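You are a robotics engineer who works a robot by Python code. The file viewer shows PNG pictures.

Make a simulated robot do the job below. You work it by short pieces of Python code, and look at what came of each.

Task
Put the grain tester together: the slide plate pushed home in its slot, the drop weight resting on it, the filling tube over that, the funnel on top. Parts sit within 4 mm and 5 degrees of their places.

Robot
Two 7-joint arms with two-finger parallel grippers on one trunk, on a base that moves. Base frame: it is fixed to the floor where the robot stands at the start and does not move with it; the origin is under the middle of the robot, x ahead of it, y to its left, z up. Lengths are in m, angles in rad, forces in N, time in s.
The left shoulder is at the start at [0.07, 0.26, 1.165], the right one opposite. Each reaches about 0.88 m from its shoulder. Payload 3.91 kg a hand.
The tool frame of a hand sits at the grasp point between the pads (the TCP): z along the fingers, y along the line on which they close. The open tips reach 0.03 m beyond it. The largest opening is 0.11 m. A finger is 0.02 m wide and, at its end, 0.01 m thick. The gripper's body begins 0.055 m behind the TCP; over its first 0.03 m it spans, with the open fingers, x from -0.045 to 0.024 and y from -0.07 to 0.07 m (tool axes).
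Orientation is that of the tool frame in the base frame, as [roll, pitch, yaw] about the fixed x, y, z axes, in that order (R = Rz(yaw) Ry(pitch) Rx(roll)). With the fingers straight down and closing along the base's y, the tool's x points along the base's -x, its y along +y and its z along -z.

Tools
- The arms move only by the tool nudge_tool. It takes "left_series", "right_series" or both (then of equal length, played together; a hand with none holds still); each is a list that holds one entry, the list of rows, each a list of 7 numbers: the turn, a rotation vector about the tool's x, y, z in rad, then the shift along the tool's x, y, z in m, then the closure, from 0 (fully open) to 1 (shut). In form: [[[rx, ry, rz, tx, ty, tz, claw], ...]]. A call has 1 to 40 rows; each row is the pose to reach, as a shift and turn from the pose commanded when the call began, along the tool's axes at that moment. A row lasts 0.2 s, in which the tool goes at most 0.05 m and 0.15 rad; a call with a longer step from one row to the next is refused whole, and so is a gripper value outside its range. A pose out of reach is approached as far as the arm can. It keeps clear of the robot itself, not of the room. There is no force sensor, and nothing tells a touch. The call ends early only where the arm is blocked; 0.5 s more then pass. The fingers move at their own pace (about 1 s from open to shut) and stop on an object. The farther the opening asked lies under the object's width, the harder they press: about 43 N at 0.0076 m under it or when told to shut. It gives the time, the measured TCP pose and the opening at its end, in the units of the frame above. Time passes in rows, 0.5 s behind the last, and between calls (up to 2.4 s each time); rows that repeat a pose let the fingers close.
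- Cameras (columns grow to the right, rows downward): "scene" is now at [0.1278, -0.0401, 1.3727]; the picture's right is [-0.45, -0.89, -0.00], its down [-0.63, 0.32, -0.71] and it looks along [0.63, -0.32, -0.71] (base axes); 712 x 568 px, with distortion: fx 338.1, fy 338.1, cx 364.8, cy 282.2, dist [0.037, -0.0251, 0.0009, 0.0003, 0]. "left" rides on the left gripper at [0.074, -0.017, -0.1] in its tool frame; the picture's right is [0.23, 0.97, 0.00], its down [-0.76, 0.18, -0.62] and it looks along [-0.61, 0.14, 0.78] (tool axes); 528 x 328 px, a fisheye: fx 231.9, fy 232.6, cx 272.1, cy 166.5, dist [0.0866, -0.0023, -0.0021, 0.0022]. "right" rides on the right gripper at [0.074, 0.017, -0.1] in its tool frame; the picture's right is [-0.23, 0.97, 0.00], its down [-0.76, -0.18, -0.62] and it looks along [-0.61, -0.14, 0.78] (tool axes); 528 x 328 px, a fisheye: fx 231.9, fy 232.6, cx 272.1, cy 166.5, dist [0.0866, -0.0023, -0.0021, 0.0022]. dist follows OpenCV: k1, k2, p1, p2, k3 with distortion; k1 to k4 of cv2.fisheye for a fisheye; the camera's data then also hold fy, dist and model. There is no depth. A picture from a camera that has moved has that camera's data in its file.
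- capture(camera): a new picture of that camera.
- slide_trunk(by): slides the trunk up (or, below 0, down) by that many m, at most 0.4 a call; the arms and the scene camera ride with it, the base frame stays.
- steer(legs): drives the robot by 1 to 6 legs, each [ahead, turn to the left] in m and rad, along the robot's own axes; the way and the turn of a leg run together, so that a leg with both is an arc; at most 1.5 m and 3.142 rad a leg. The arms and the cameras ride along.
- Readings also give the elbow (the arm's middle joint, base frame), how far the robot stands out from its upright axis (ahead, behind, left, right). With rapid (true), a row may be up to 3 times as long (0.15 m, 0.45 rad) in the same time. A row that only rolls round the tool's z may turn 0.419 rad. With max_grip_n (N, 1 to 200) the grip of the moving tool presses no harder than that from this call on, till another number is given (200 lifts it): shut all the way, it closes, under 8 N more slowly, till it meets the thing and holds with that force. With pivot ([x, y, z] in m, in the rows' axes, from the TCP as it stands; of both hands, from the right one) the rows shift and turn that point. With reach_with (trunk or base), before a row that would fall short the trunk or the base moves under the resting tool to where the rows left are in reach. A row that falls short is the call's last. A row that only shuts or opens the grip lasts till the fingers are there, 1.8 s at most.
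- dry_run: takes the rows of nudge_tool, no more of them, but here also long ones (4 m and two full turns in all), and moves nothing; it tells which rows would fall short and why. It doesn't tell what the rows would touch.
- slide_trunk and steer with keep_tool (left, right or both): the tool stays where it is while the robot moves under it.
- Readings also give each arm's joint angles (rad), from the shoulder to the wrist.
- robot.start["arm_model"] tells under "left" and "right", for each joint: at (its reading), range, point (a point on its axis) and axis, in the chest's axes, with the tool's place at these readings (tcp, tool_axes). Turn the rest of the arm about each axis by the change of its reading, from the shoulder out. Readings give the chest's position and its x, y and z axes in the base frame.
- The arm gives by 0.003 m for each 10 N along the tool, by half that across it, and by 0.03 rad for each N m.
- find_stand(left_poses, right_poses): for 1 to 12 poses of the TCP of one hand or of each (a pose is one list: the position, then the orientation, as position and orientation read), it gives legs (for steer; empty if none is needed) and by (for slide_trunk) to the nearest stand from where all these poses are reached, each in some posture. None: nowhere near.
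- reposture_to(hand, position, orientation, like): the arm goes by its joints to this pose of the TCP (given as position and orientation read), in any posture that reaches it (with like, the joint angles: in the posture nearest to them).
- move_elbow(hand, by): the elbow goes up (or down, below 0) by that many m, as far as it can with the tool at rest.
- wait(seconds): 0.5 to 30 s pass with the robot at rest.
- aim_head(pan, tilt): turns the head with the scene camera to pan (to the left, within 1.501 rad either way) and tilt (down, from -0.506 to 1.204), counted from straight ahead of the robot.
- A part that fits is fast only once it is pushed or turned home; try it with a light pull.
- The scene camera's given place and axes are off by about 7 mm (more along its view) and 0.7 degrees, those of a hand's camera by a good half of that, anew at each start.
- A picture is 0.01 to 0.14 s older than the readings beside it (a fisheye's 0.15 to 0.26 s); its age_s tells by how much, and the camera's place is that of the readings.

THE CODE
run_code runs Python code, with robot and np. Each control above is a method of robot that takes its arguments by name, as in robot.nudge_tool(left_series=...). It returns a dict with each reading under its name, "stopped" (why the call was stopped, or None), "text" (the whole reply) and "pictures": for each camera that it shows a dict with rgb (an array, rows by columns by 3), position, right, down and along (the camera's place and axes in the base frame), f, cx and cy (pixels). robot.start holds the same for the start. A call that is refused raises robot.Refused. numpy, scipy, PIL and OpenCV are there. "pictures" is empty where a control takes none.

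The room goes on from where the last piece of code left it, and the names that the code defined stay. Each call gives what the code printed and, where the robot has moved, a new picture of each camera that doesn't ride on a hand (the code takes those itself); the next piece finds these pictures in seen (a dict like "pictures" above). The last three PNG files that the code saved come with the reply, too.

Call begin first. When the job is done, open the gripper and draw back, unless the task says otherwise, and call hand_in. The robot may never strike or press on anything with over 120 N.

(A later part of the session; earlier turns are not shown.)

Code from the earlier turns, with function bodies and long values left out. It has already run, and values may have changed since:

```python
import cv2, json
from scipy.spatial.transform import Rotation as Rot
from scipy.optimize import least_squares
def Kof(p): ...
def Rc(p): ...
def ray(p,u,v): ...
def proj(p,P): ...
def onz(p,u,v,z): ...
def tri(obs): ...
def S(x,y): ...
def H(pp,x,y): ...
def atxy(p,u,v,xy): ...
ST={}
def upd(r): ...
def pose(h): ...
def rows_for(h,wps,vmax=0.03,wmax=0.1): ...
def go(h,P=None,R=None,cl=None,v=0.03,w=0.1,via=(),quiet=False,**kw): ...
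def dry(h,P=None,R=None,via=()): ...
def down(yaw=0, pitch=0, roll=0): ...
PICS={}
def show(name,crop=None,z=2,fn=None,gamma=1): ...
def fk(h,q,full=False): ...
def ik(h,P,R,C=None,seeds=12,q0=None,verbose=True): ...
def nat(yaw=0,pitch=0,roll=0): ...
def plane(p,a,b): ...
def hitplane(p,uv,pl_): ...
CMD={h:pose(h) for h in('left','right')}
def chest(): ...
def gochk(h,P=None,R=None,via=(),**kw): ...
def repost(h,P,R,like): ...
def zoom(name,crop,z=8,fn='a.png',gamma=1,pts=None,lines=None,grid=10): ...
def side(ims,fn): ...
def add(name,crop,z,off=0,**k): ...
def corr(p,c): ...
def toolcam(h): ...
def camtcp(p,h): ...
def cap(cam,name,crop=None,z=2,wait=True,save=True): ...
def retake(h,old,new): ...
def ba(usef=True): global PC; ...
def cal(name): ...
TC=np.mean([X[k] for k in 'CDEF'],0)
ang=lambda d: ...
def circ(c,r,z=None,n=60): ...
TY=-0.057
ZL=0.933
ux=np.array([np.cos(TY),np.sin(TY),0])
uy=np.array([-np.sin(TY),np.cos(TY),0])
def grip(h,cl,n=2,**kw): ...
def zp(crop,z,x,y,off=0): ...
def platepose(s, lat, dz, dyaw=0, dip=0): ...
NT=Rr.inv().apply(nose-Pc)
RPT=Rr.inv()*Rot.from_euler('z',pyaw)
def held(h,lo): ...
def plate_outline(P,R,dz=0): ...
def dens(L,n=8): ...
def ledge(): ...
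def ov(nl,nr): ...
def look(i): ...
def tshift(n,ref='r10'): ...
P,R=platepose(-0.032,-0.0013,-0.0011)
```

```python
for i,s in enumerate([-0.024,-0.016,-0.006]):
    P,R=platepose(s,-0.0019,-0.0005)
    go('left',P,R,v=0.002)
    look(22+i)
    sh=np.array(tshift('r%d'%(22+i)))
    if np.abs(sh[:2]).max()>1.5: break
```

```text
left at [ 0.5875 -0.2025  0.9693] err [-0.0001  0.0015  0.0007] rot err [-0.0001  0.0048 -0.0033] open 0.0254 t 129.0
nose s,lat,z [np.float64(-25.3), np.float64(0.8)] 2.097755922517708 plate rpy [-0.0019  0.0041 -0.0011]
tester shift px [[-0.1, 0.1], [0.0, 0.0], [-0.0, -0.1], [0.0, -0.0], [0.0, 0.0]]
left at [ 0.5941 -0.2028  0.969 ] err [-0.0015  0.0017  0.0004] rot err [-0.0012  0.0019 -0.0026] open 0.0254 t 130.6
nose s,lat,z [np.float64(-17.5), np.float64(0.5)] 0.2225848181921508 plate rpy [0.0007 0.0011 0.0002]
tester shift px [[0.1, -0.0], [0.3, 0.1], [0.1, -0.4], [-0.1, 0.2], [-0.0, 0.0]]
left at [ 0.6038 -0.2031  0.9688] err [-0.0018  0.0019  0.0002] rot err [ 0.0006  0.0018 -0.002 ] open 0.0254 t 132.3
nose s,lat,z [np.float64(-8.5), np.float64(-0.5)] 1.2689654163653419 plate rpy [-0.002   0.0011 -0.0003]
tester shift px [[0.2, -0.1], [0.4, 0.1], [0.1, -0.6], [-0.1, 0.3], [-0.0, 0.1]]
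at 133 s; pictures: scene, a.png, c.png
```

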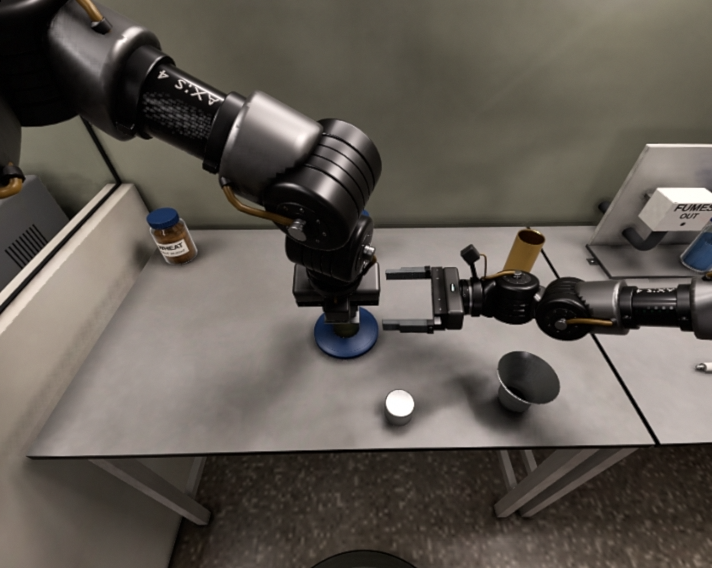

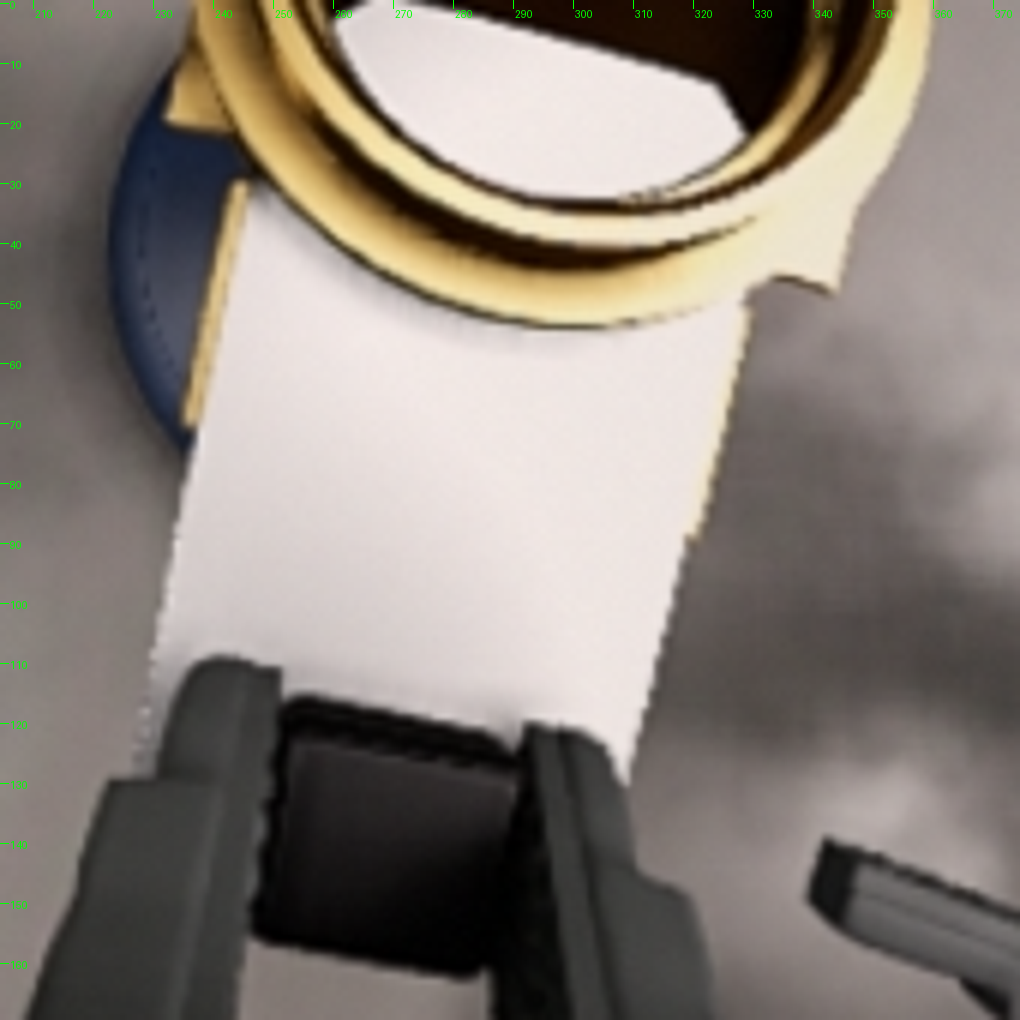

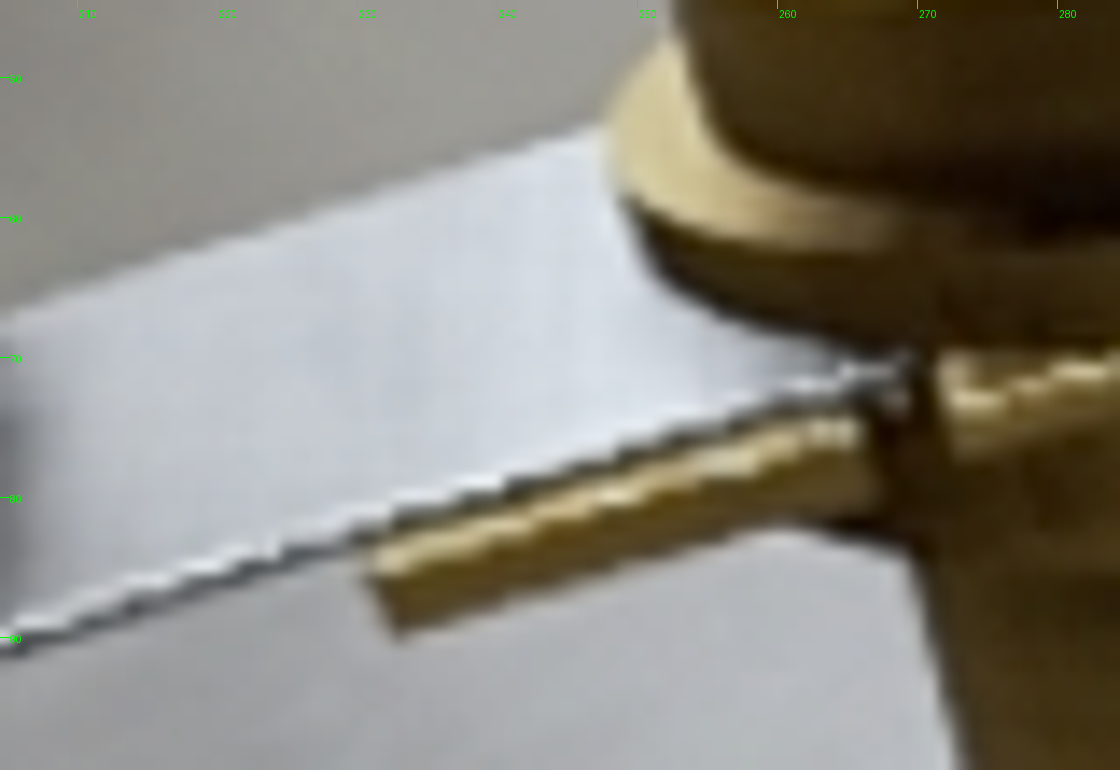

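```python
for i,s in enumerate([0.004,0.014,0.022,0.028]):
    P,R=platepose(s,-0.0019,0.0)
    go('left',P,R,v=0.002)
    look(25+i)
    sh=np.array(tshift('r%d'%(25+i)))
    if np.abs(sh[:2]).max()>1.5: break
zoom('r%d'%(25+i),(170,10,360,110),6,'b.png',gamma=.8)
```

```text
left at [ 0.614  -0.2037  0.9688] err [-0.0015  0.0019 -0.0003] rot err [-0.0014 -0.0001 -0.0006] open 0.0254 t 134.5
nose s,lat,z [np.float64(3.1), np.float64(0.2)] 2.700361890236369 plate rpy [-0.0003  0.0018 -0.0011]
tester shift px [[-0.2, -0.1], [-0.1, -0.1], [-0.0, -0.1], [-0.2, 0.1], [-0.1, -0.0]]
left at [ 0.6243 -0.2047  0.9689] err [-0.0012  0.0015 -0.0002] rot err [-0.0034 -0.002  -0.0003] open 0.0254 t 136.2
nose s,lat,z [np.float64(12.4), np.float64(0.6)] 0.6135928438719684 plate rpy [-0.0016 -0.0015  0.0007]
tester shift px [[-0.2, -0.2], [0.2, -0.1], [0.0, -0.6], [-0.2, 0.2], [-0.1, -0.0]]
left at [ 0.6341 -0.2061  0.9703] err [0.0006 0.0005 0.0012] rot err [-0.0004  0.0008  0.0007] open 0.0254 t 137.9
nose s,lat,z [np.float64(22.7), np.float64(-0.5)] 0.8550452846874945 plate rpy [-0.001  -0.0007 -0.0005]
tester shift px [[-0.2, 0.0], [-0.2, -0.1], [-0.1, 0.2], [0.1, -0.1], [0.0, -0.0]]
left at [ 0.6392 -0.2059  0.9695] err [-0.0003  0.0011  0.0004] rot err [-0.0014 -0.0011  0.0004] open 0.0254 t 139.3
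nose s,lat,z [np.float64(26.7), np.float64(-0.1)] 1.8279121312029245 plate rpy [-0.0024 -0.0015 -0.0006]
tester shift px [[-0.1, 0.0], [-0.1, -0.1], [-0.1, 0.1], [0.1, -0.1], [0.0, -0.0]]
at 140 s; pictures: scene, a.png, c.png, b.png
```

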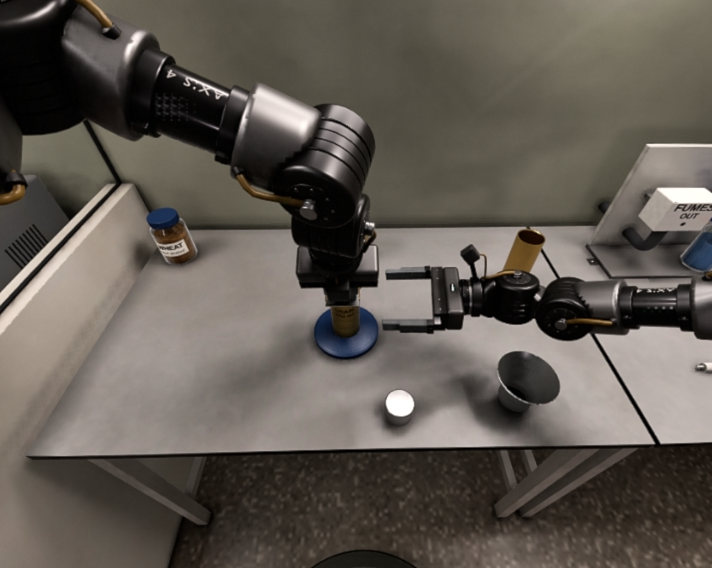

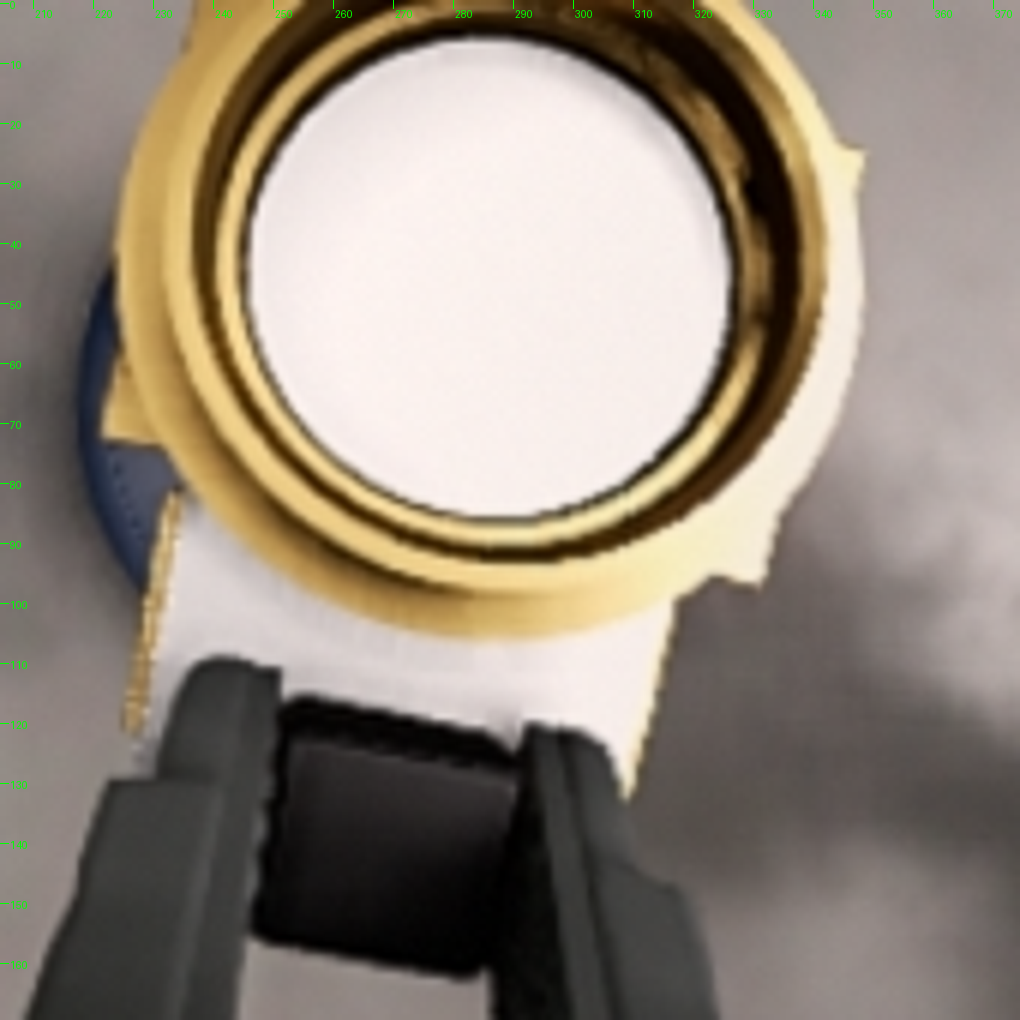

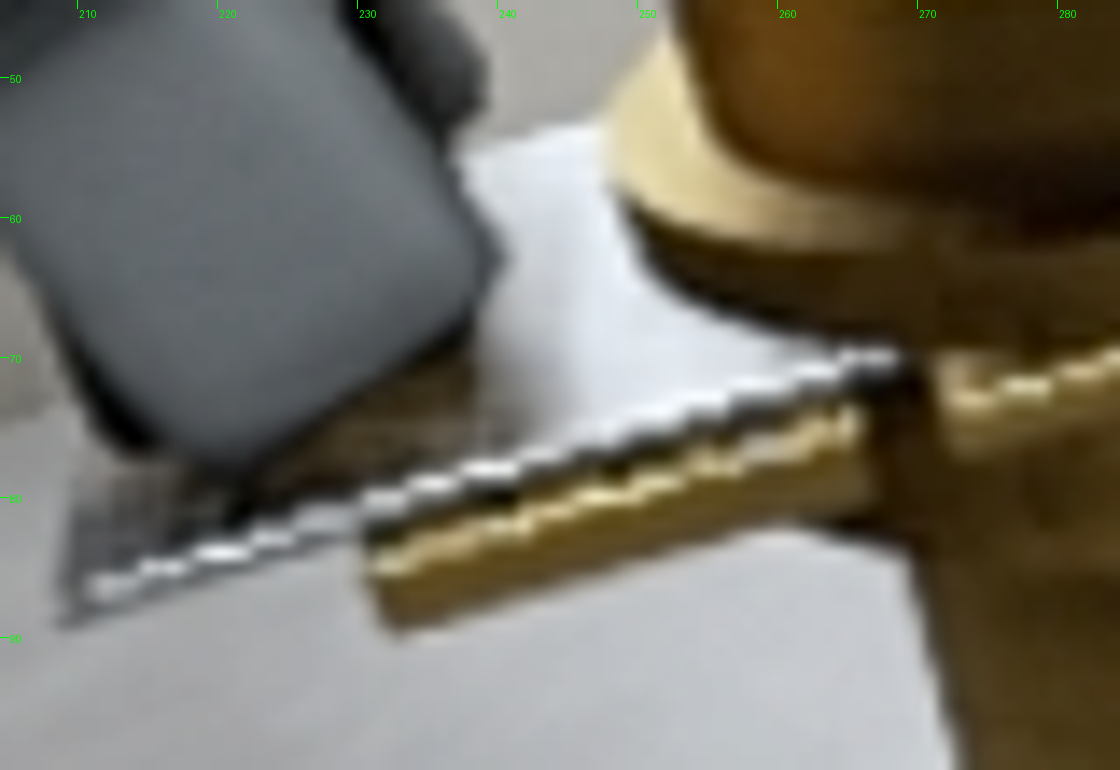

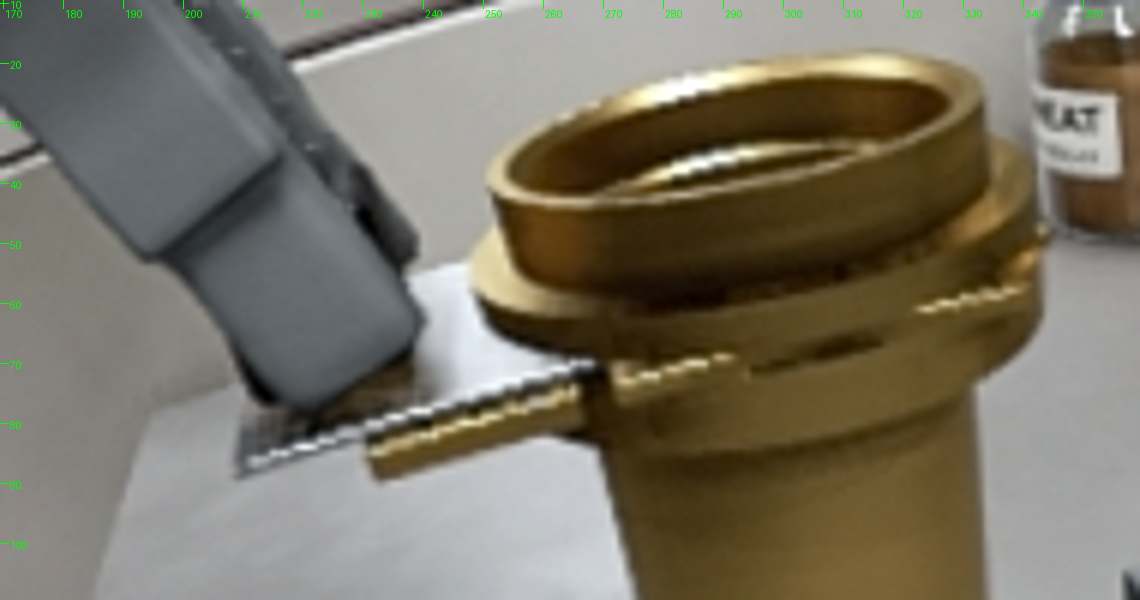

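```python
def track(n,ref,pts,win=15):
    a=cv2.cvtColor(PICS[ref]['rgb'],cv2.COLOR_RGB2GRAY);b=cv2.cvtColor(PICS[n]['rgb'],cv2.COLOR_RGB2GRAY)
    p0=np.array(pts,np.float32).reshape(-1,1,2)
    p1,st,er=cv2.calcOpticalFlowPyrLK(a,b,p0,None,winSize=(win,win),maxLevel=2)
    return (p1-p0).reshape(-1,2).astype(float).round(2)
for i,s in enumerate(np.arange(0.0295,0.039,0.0015)):
    P,R=platepose(s,-0.0019,-0.0002)
    go('left',P,R,v=0.001,quiet=True)
    look(29+i);n=29+i
    print('   s',round(s,4),'finger',track('r%d'%n,'r28',[[196,52]]).tolist(),'rail in left cam',track('l%d'%n,'l28',[[332,96],[222,72]]).tolist())
    sh=np.array(tshift('r%d'%n))
    if np.abs(sh[:2]).max()>1.0: break
zoom('r%d'%n,(170,10,360,110),6,'b.png',gamma=.8)
```

```text
nose s,lat,z [np.float64(29.5), np.float64(0.2)] 1.3698676953942668 plate rpy [-0.0009 -0.0009  0.0003]
tester shift px [[-0.0, -0.0], [0.1, -0.0], [0.1, -0.3], [-0.1, 0.2], [-0.0, 0.0]]
   s 0.0295 finger [[2.87, -0.12]] rail in left cam [[-0.78, 2.84], [-0.74, 3.06]]
nose s,lat,z [np.float64(30.8), np.float64(-0.4)] 0.9100123228384938 plate rpy [-0.0006 -0.0017 -0.0007]
tester shift px [[-0.0, -0.0], [0.1, -0.0], [0.0, -0.2], [-0.1, 0.1], [-0.0, -0.0]]
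   s 0.031 finger [[4.22, -1.4]] rail in left cam [[-1.7, 4.51], [-1.3, 4.86]]
nose s,lat,z [np.float64(31.0), np.float64(0.1)] 1.1595793026618617 plate rpy [-0.0005 -0.0009 -0.0012]
tester shift px [[-0.1, -0.1], [0.1, -0.0], [0.1, -0.3], [-0.1, 0.1], [-0.0, 0.0]]
   s 0.0325 finger [[5.44, -1.01]] rail in left cam [[-0.45, 5.54], [-0.37, 5.69]]
nose s,lat,z [np.float64(31.4), np.float64(-0.5)] 0.27015266696706064 plate rpy [-0.0013  0.0061 -0.0017]
tester shift px [[0.6, 0.3], [0.7, 0.3], [0.3, -0.3], [0.2, 0.4], [0.1, 0.2]]
   s 0.034 finger [[6.19, -2.04]] rail in left cam [[-0.47, 6.05], [-0.49, 6.13]]
nose s,lat,z [np.float64(31.5), np.float64(-0.5)] 0.3162130443552513 plate rpy [-0.0014  0.0054 -0.0016]
tester shift px [[1.1, 0.5], [1.1, 0.5], [0.4, -0.2], [0.4, 0.7], [0.3, 0.3]]
   s 0.0355 finger [[6.83, -1.78]] rail in left cam [[-0.68, 5.65], [-0.41, 5.9]]
at 146 s; pictures: scene, a.png, c.png, b.png
```

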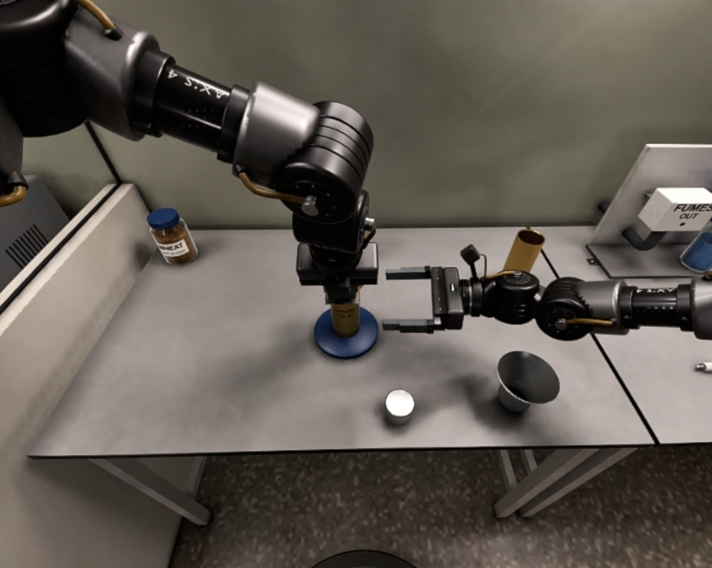

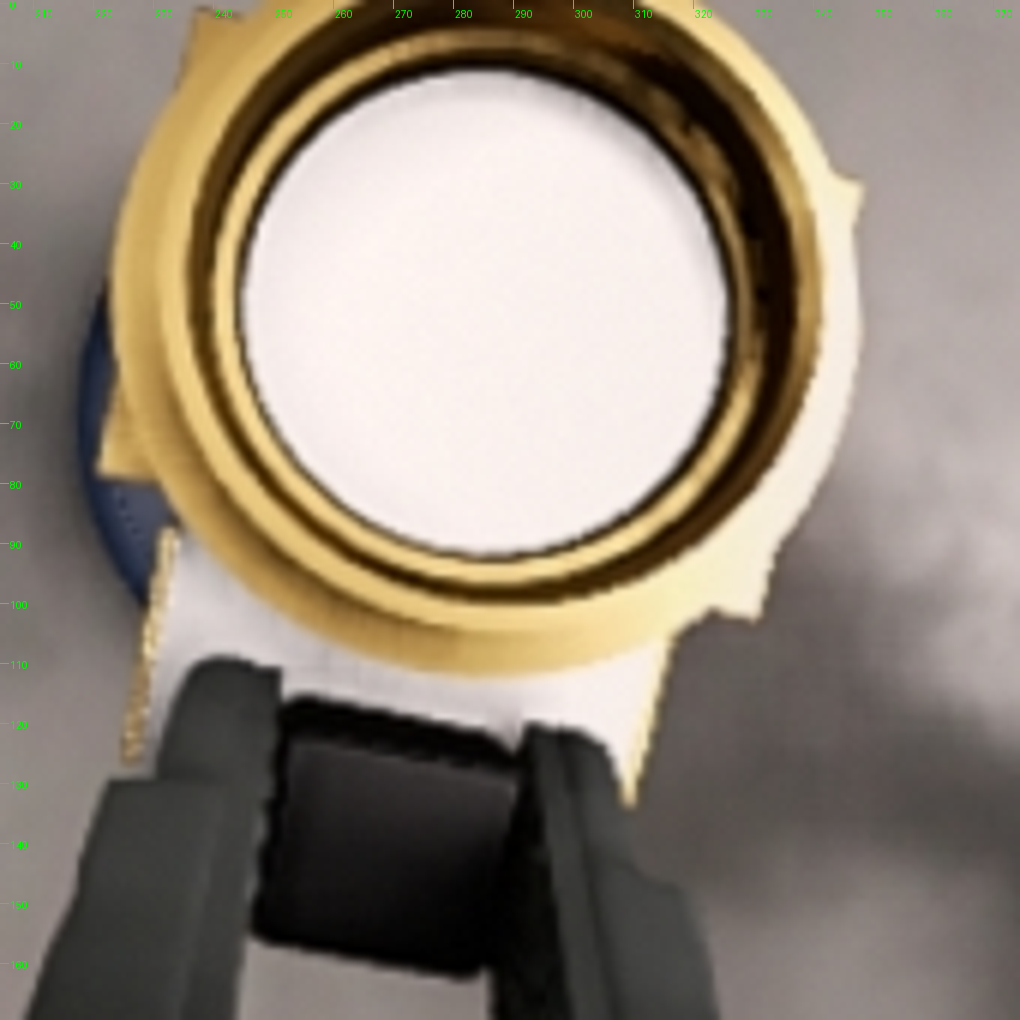

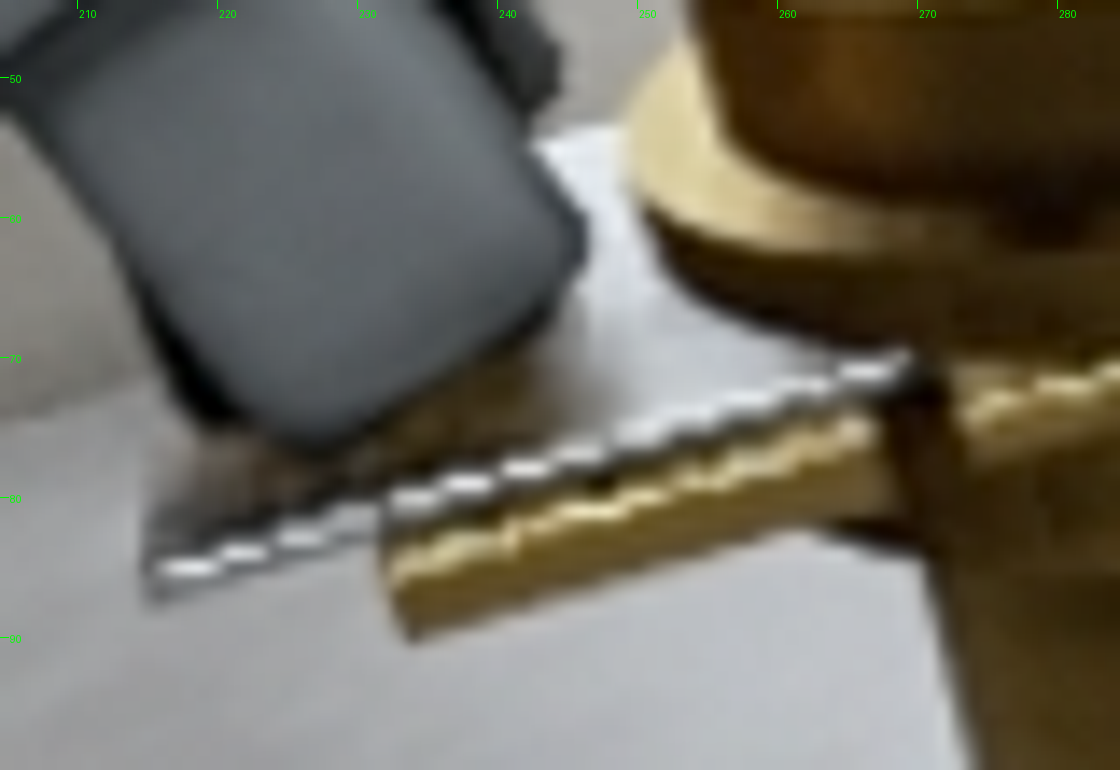

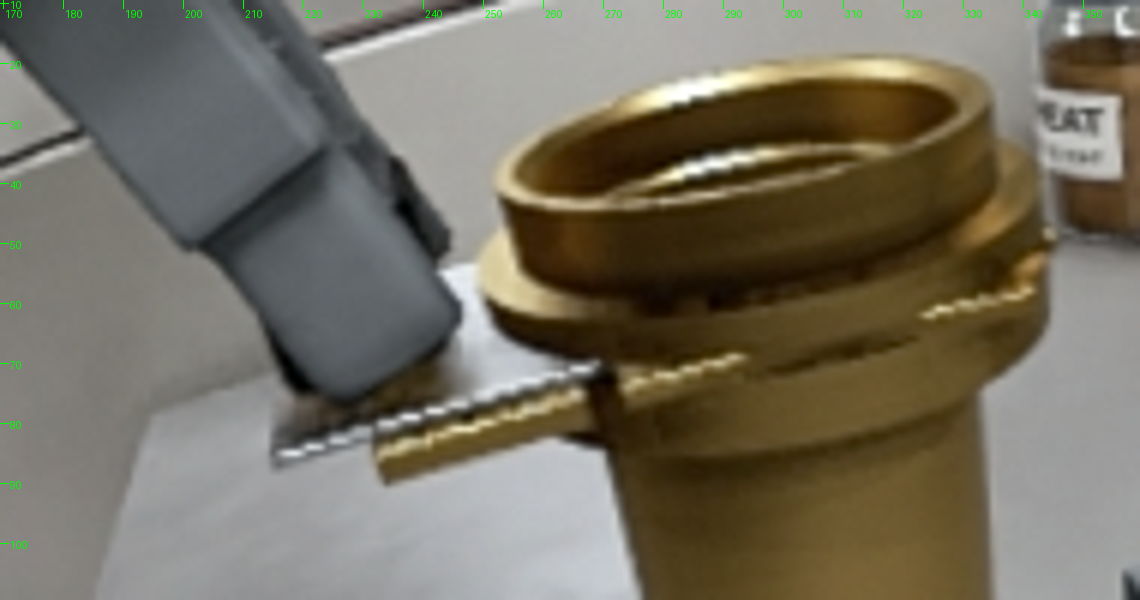

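```python
P,R=platepose(0.0325,-0.0019,-0.0002)
go('left',P,R,v=0.001)
def sl(P): return np.array([np.dot(P-TC,ux),np.dot(P-TC,uy),P[2]-ZL])*1000
for n,c,z,xy in[('r5',(190,50),8,(1038,289)),('r6',(202,9),9,(834,390)),('r10',(170,10),6,(1048,228))]:
    print(n,sl(onz(cal(n),*zp(c,z,*xy),0.936)))
zoom('l3b',(240,15,350,80),10,'a.png',gamma=1.5)
zoom('r10',(300,20,360,90),14,'b.png',gamma=.7)
look(35);zoom('r35',(300,20,360,90),14,'c.png',gamma=.7)
```

```text
left at [ 0.6429 -0.2059  0.9695] err [-0.0011  0.0013  0.0006] rot err [-0.0004  0.0008 -0.0023] open 0.0254 t 146.4
r5 [ 34.5157 -22.4679   3.    ]
r6 [ 36.0014 -19.848    3.    ]
r10 [ 35.5368 -18.0879   3.    ]
nose s,lat,z [np.float64(31.4), np.float64(0.1)] 0.9960915468419929 plate rpy [-0.0012 -0.0013  0.0001]
tester shift px [[0.2, 0.0], [0.2, 0.1], [0.0, -0.1], [0.1, 0.1], [0.0, 0.1]]
at 147 s; pictures: scene, b.png, a.png, c.png
```

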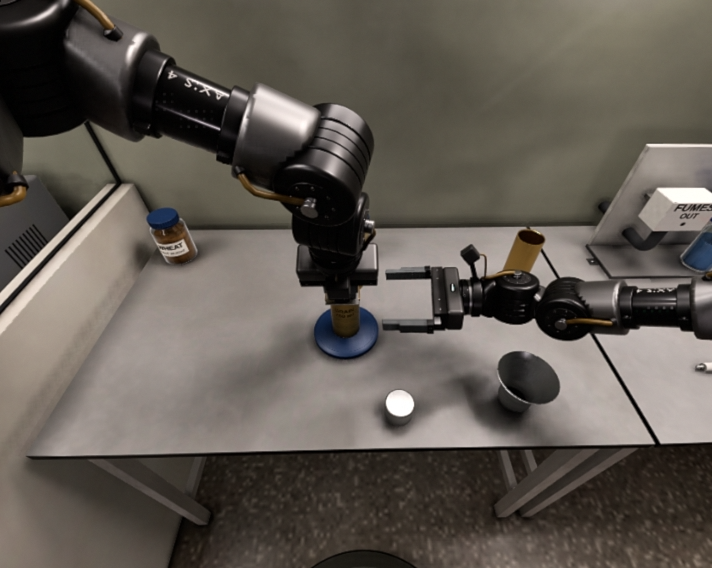

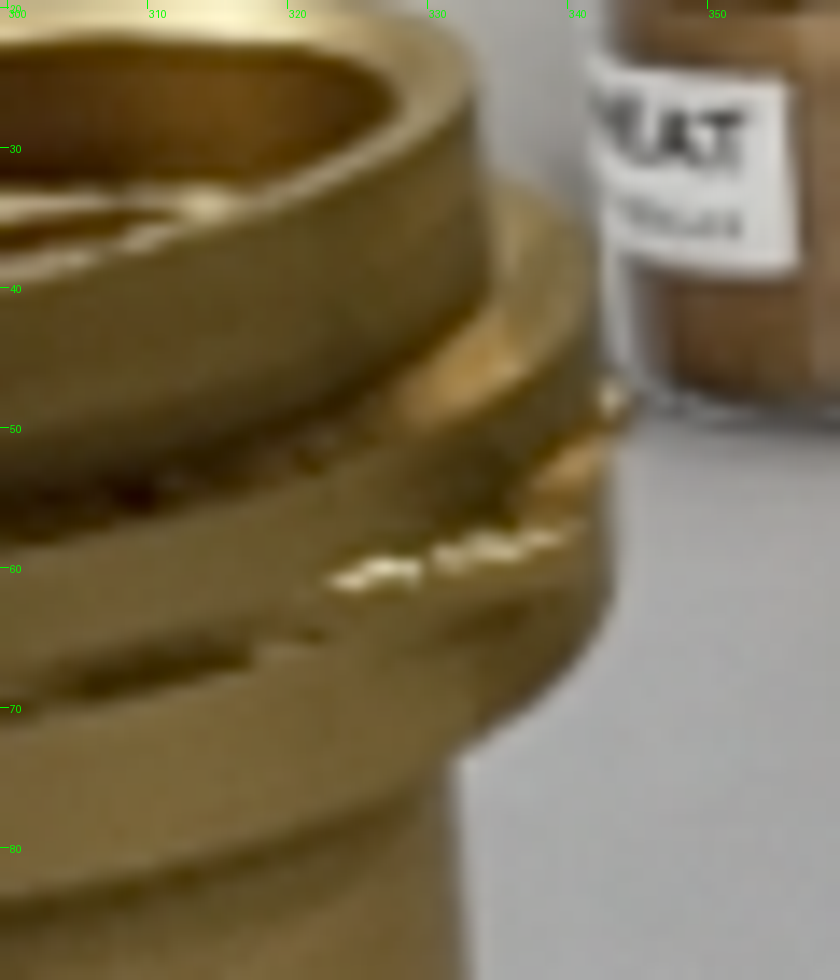

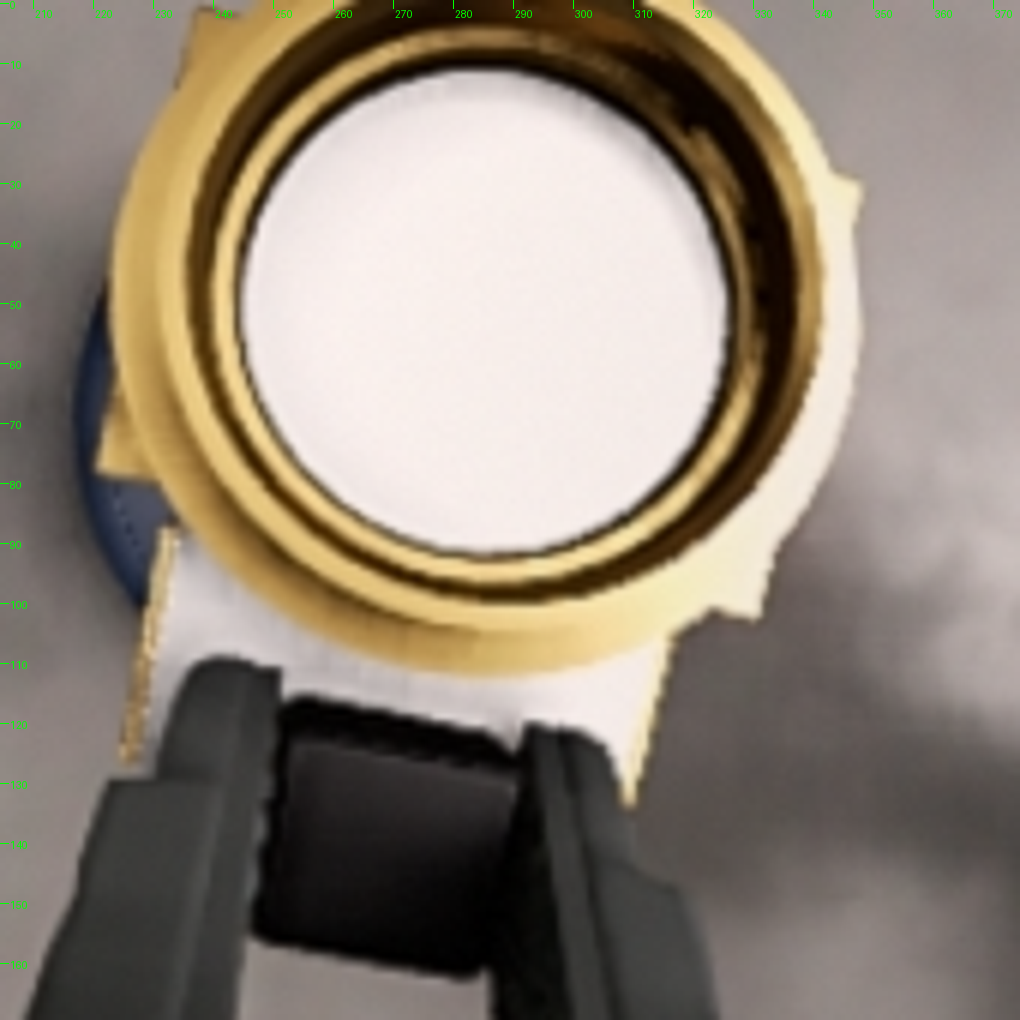

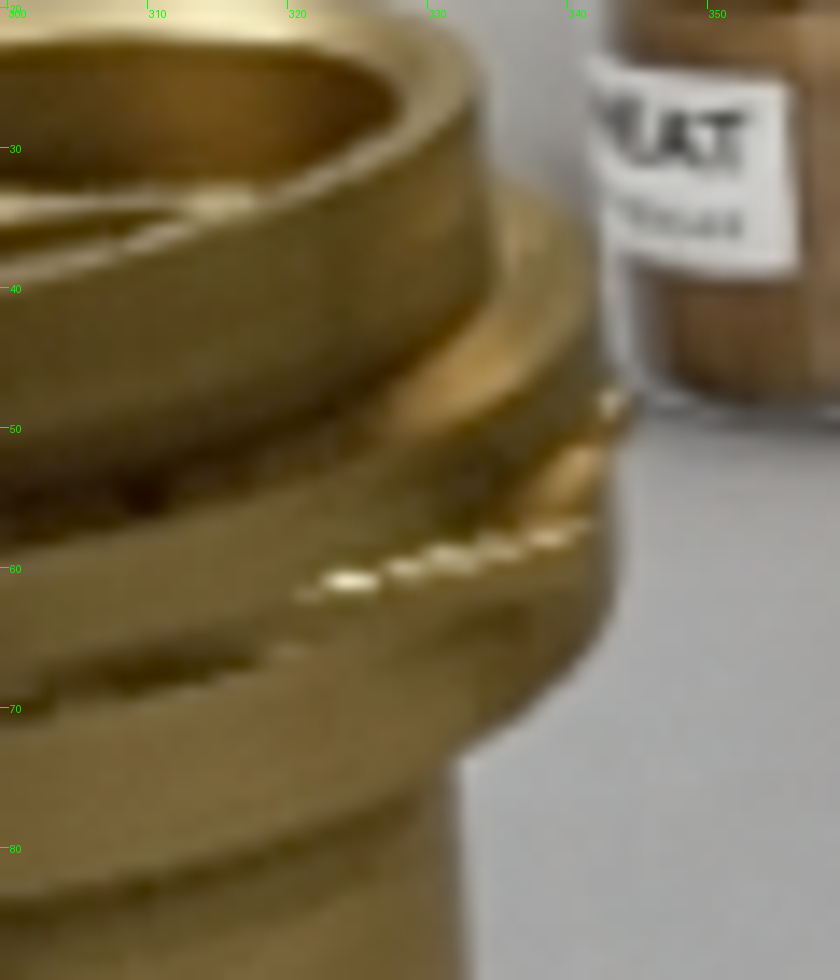

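```python
P,R=platepose(0.0325,-0.0019,-0.0006)
go('left',P,R,v=0.001)
grip('left',0.6,3)
look(36)
go('left',P+[-0.008,0,0.05],R,v=0.008)
look(37);zoom('r37',(170,10,360,110),6,'b.png',gamma=.8)
```

```text
left at [ 0.6428 -0.2059  0.9692] err [-0.0012  0.0013  0.0007] rot err [-0.0014 -0.0001 -0.0006] open 0.0254 t 147.3
left open 0.0442 [ 0.6431 -0.2061  0.9692] None
nose s,lat,z [np.float64(31.6), np.float64(0.0)] 0.9321662648846818 plate rpy [-0.0005 -0.0021  0.    ]
tester shift px [[-0.1, 0.1], [0.0, -0.1], [-0.1, 0.2], [0.2, -0.2], [0.1, 0.0]]
left at [ 0.6357 -0.2063  1.0176] err [-0.0003  0.0009 -0.0009] rot err [-0.0005 -0.0012  0.0007] open 0.0442 t 150.7
nose s,lat,z [np.float64(23.1), np.float64(-1.4)] 50.27014372329819 plate rpy [-0.0006 -0.001  -0.0004]
tester shift px [[0.2, -0.1], [0.3, -0.0], [0.1, -0.5], [-0.1, 0.2], [0.0, 0.0]]
at 151 s; pictures: scene, a.png, c.png, b.png
```

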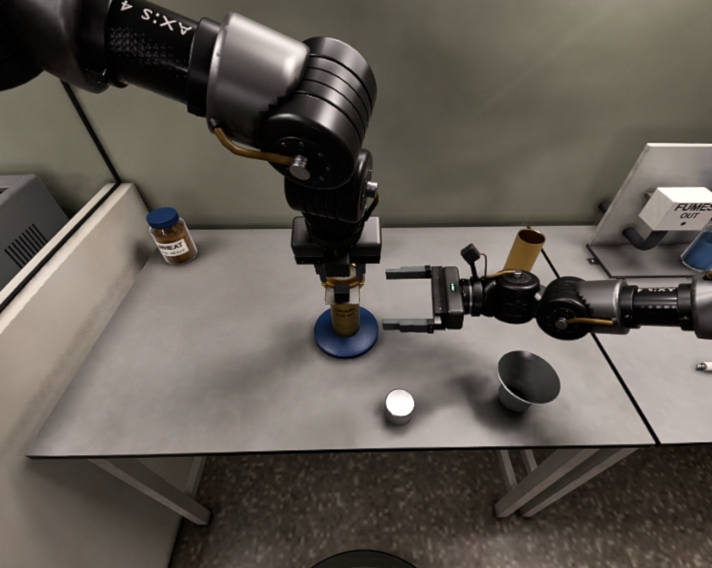

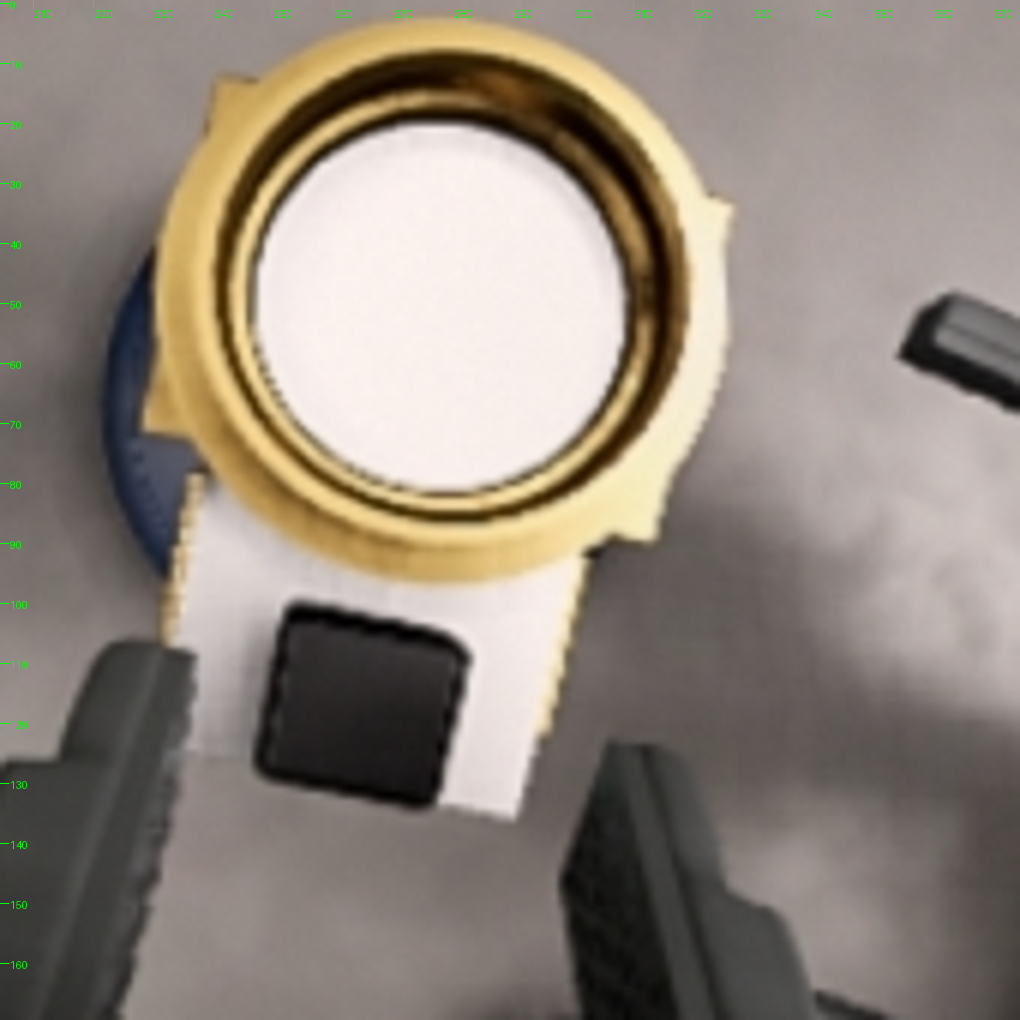

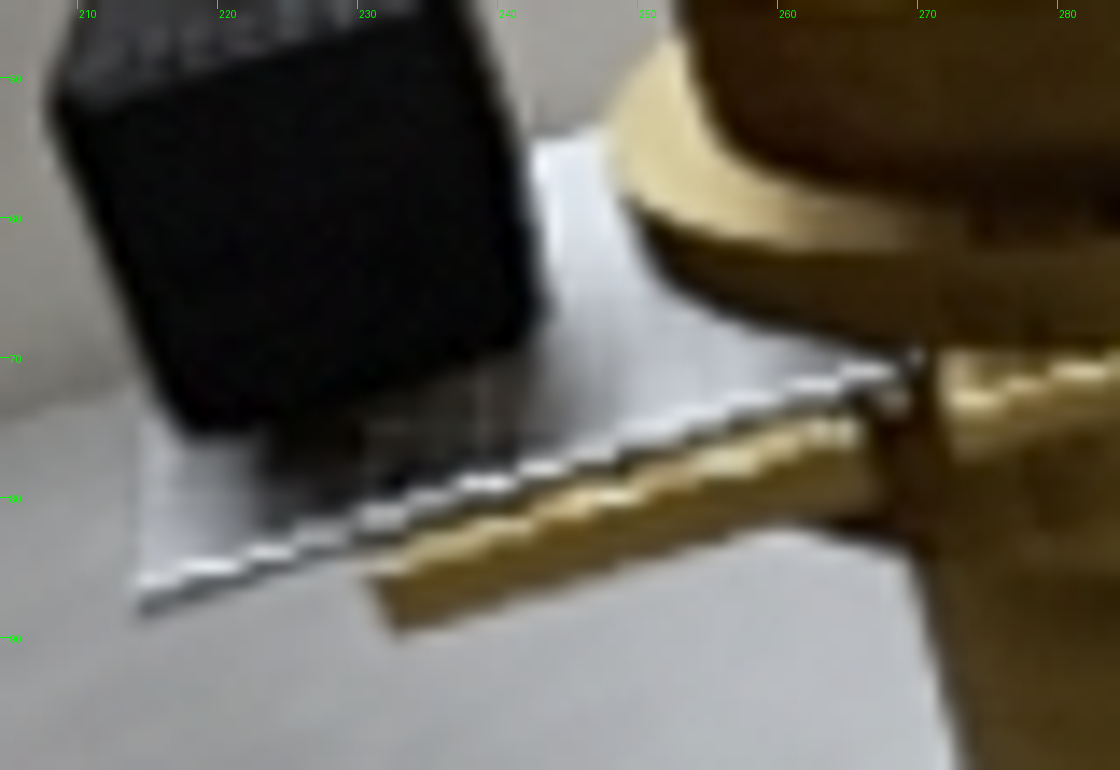

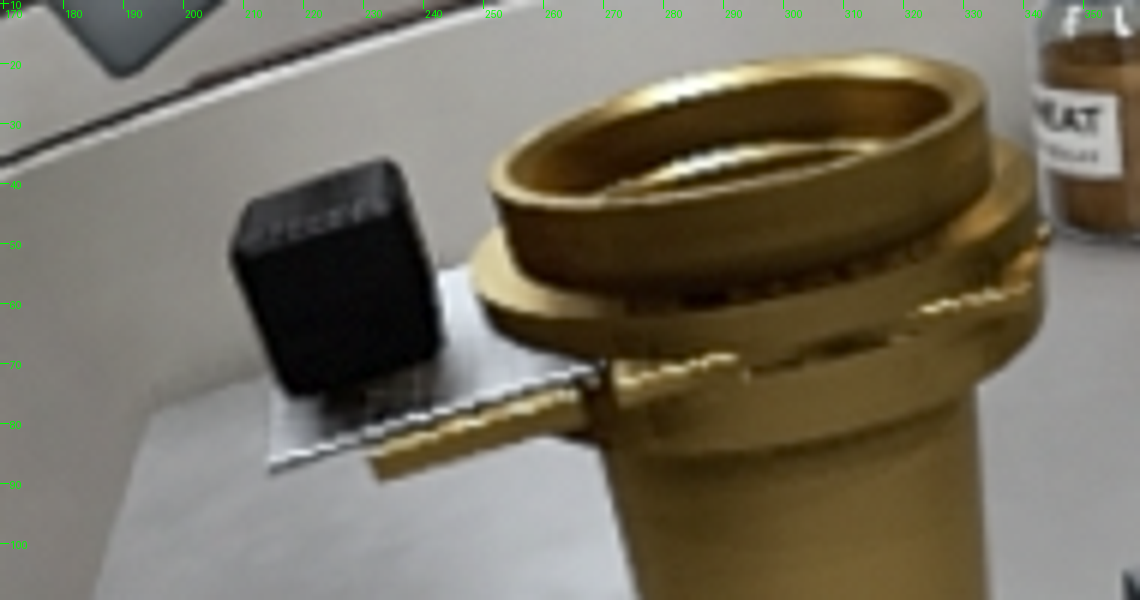

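```python
def fitcirc(obs,x0,fix=None):
    # obs: list of (picture, [(u,v),..]); x: cx,cy,z,r
    def f(x):
        x=np.array(x)
        if fix:
            for k,v in fix.items(): x[k]=v
        res=[]
        for q,pts in obs:
            c=proj(q,circ(x[:3],x[3],n=721))
            for pt in pts:
                d=np.linalg.norm(c-pt,axis=1);i=d.argmin();i=min(i,len(c)-2);t=c[i+1]-c[i];t/=np.linalg.norm(t)
                res.append(t[0]*(pt[1]-c[i][1])-t[1]*(pt[0]-c[i][0]))
        return np.array(res)
    r=least_squares(f,x0,x_scale=0.001,diff_step=None);x=r.x
    if fix:
        for k,v in fix.items(): x[k]=v
    print(x,'rms',np.sqrt(np.mean(r.fun**2)).round(2));return x
Z=lambda crop,z,pts,off=0:[np.array(zp(crop,z,x,y,off)) for x,y in pts]
print('collar top inner');ci=fitcirc([(cal('l37'),Z((205,0),6,[(450,50),(215,270),(690,290),(450,522),(280,115),(620,120)])),
 (cal('r37'),Z((170,10),6,[(505,178),(950,103),(720,106),(850,78),(600,196),(760,183),(880,146)])),
 (cal('r4c'),Z((195,30),9,[(328,325),(955,175),(560,182),(800,125),(600,346),(800,283)]))],[.7047,-.209,.955,.028])
print('collar top outer');co=fitcirc([(cal('r37'),Z((170,10),6,[(487,180),(985,95),(720,80),(860,52),(600,210),(760,193)])),
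 (cal('r4c'),Z((195,30),9,[(283,310),(1010,160),(560,133),(820,83),(440,381),(620,356)])),(cal('l36'),Z((205,0),6,[(158,270),(480,600)]))],[.7047,-.209,.955,.031])
print('bore');cb=fitcirc([(cal('l37'),Z((205,0),6,[(245,300),(634,300),(445,493),(440,113)])),
 (cal('r4c'),Z((195,30),9,[(520,303),(640,256),(820,236)]))],[.7047,-.209,.943,.0235])
q=cal('l18');print('weight',tri([(cal('l13'),645/2,310/2),(PICS['s1'],399.5,402),(cal('l3b'),618/2+2,369/2)]))
for yw in(-0.3,0.3): print(yw);ik('left',[0.522,-0.30,0.82],nat(yw,0),seeds=2,q0=ST['left_joint angles'])
```

```text
collar top inner
[ 0.7045 -0.2085  0.9532  0.0301] rms 1.91
collar top outer
[ 0.706  -0.2085  0.9536  0.0333] rms 1.17
bore
[ 0.7041 -0.2084  0.9401  0.0268] rms 0.27
weight (array([ 0.5169, -0.2974,  0.788 ]), [0.0024, 0.0009, 0.0019])
-0.3
   left [ 1.65 -0.23 -2.    1.63 -1.13  0.05  0.07] margin 0.17 elbow [ 0.56 -0.09  1.19]
0.3
   left [ 1.65 -0.23 -1.99  1.63 -1.13  0.05  0.67] margin 0.17 elbow [ 0.56 -0.09  1.19]
at 151 s; pictures: none, as the robot has not moved
```

```python
for yw,pt in((-0.9,1.1),(-1.2,1.2),(-1.4,1.3)):
    P=np.r_[TC[:2]-0.125*np.array([np.cos(yw),np.sin(yw)]),0.96]
    print(yw,P);ik('left',P,nat(yw,pt),seeds=2,q0=ST['left_joint angles'])
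    dry('left',P,nat(yw,pt),via=[([0.63,-0.12,1.02],nat(-0.5,0.6))])
for yw in(0,0.5,1.0):
  for P in([0.517,-0.297,0.81],[0.7047,-0.209,0.99]):
    print(yw,P);ik('right',P,nat(yw,0.0),seeds=1,q0=[1.8,0.5,-2.1,1.9,-1.0,0,-0.5])
```

```text
-0.9 [ 0.627 -0.111  0.96 ]
   left [ 0.94  0.9  -1.1   2.32 -0.6  -0.62 -1.61] margin 0.19 elbow [0.45 0.31 1.03]
every row is in reach
-1.2 [ 0.6594 -0.0925  0.96  ]
   left [ 0.93  0.96 -1.07  2.06 -0.5  -0.04 -1.91] margin 0.46 elbow [0.43 0.33 1.04]
every row is in reach
-1.4 [ 0.6835 -0.0858  0.96  ]
   left [ 1.06  0.95 -1.26  1.82 -0.39  0.36 -2.03] margin 0.69 elbow [0.45 0.32 1.06]
every row is in reach
0 [0.517, -0.297, 0.81]
   right [ 1.66  0.08 -2.07  1.97 -1.08 -0.1   0.18] margin 0.38 elbow [ 0.54 -0.5   1.19]
0 [0.7047, -0.209, 0.99]
   right [ 1.99 -0.28 -2.19  1.04 -1.1   0.71 -0.29] margin 0.12 elbow [ 0.51 -0.37  1.3 ]
0.5 [0.517, -0.297, 0.81]
   right [ 1.66  0.08 -2.07  1.97 -1.08 -0.1  -0.32] margin 0.38 elbow [ 0.54 -0.5   1.19]
0.5 [0.7047, -0.209, 0.99]
   right [ 1.99 -0.28 -2.19  1.04 -1.1   0.71 -0.79] margin 0.12 elbow [ 0.51 -0.37  1.3 ]
1.0 [0.517, -0.297, 0.81]
   right [ 1.66  0.08 -2.07  1.97 -1.08 -0.1  -0.82] margin 0.38 elbow [ 0.54 -0.5   1.19]
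1.0 [0.7047, -0.209, 0.99]
   right [ 1.99 -0.28 -2.2   1.04 -1.1   0.71 -1.29] margin 0.12 elbow [ 0.51 -0.37  1.3 ]
at 151 s; pictures: scene
```

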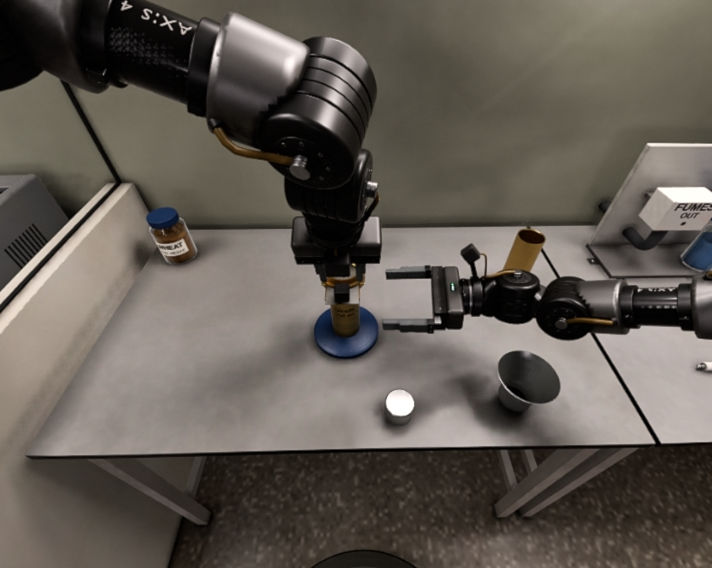

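```python
RV=(CMD['right'][0].copy(),CMD['right'][1])
gochk('right',[0.68,-0.46,1.0],nat(1.35,1.2),via=[([0.655,-0.36,0.95],nat(1.4,1.4))])
gochk('left',[0.58,-0.22,1.02],nat(-0.2,0.2),cl=0.3)
dry('left',[0.517,-0.297,0.81],nat(-0.3,0),via=[([0.52,-0.29,0.92],nat(-0.3,0.0))])
```

```text
right at [ 0.6765 -0.4595  1.0014] err [-0.0035  0.0005  0.0014] rot err [ 0.0014 -0.0028 -0.0091] open 0.11 t 153.0
   q [1.785, 0.906, -2.196, 1.676, 0.061, 0.661, -1.761] elbow [0.3856, -0.7673, 1.2002]
left at [ 0.5796 -0.2204  1.0188] err [-0.0004 -0.0004 -0.0012] rot err [ 0.0033 -0.0017 -0.0013] open 0.0771 t 154.1
   q [2.133, 0.056, -1.878, 1.958, -1.152, 0.223, 0.213] elbow [0.5356, 0.0145, 1.3594]
every row is in reach
at 154 s; pictures: scene
```

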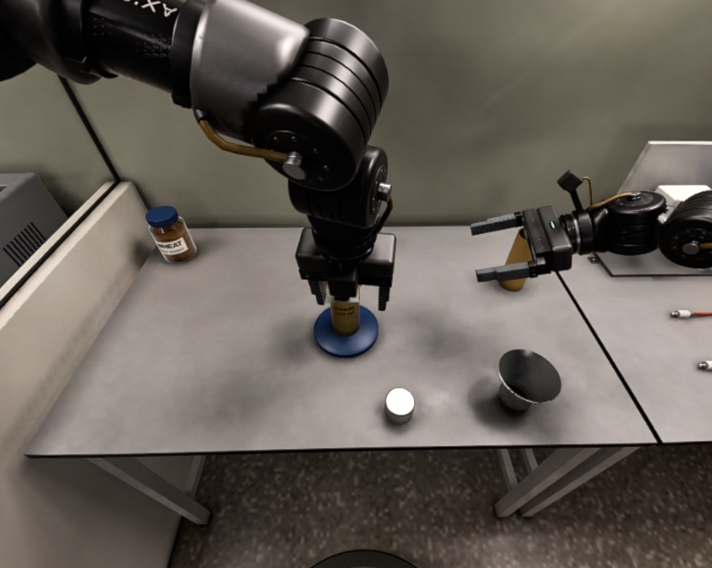

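```python
gochk('left',[0.505,-0.29,0.865],nat(-0.3,0.15),via=[([0.52,-0.28,0.98],nat(-0.3,0.1))],v=0.02)
cap('left','l40',save=False);zoom('l40',(215,30,330,150),8,'a.png',gamma=1.2)
gochk('left',[0.525,-0.297,0.85],nat(-0.1,-0.15),v=0.02)
cap('left','l41',save=False);zoom('l41',(205,30,335,160),8,'b.png',gamma=1.2)
```

```text
left at [ 0.5058 -0.2909  0.8638] err [ 0.0008 -0.0009 -0.0012] rot err [ 0.0003 -0.0011 -0.0019] open 0.0771 t 156.8
   q [1.845, -0.241, -2.012, 1.895, -1.058, -0.044, 0.316] elbow [0.5503, -0.0958, 1.2485]
left at [ 0.5246 -0.2961  0.85  ] err [-0.0004  0.0009  0.    ] rot err [ 0.0011  0.0049 -0.0061] open 0.0771 t 158.5
   q [1.749, -0.204, -2.012, 1.597, -1.056, 0.311, 0.22] elbow [0.5587, -0.0842, 1.2134]
at 159 s; pictures: scene, a.png, b.png
```

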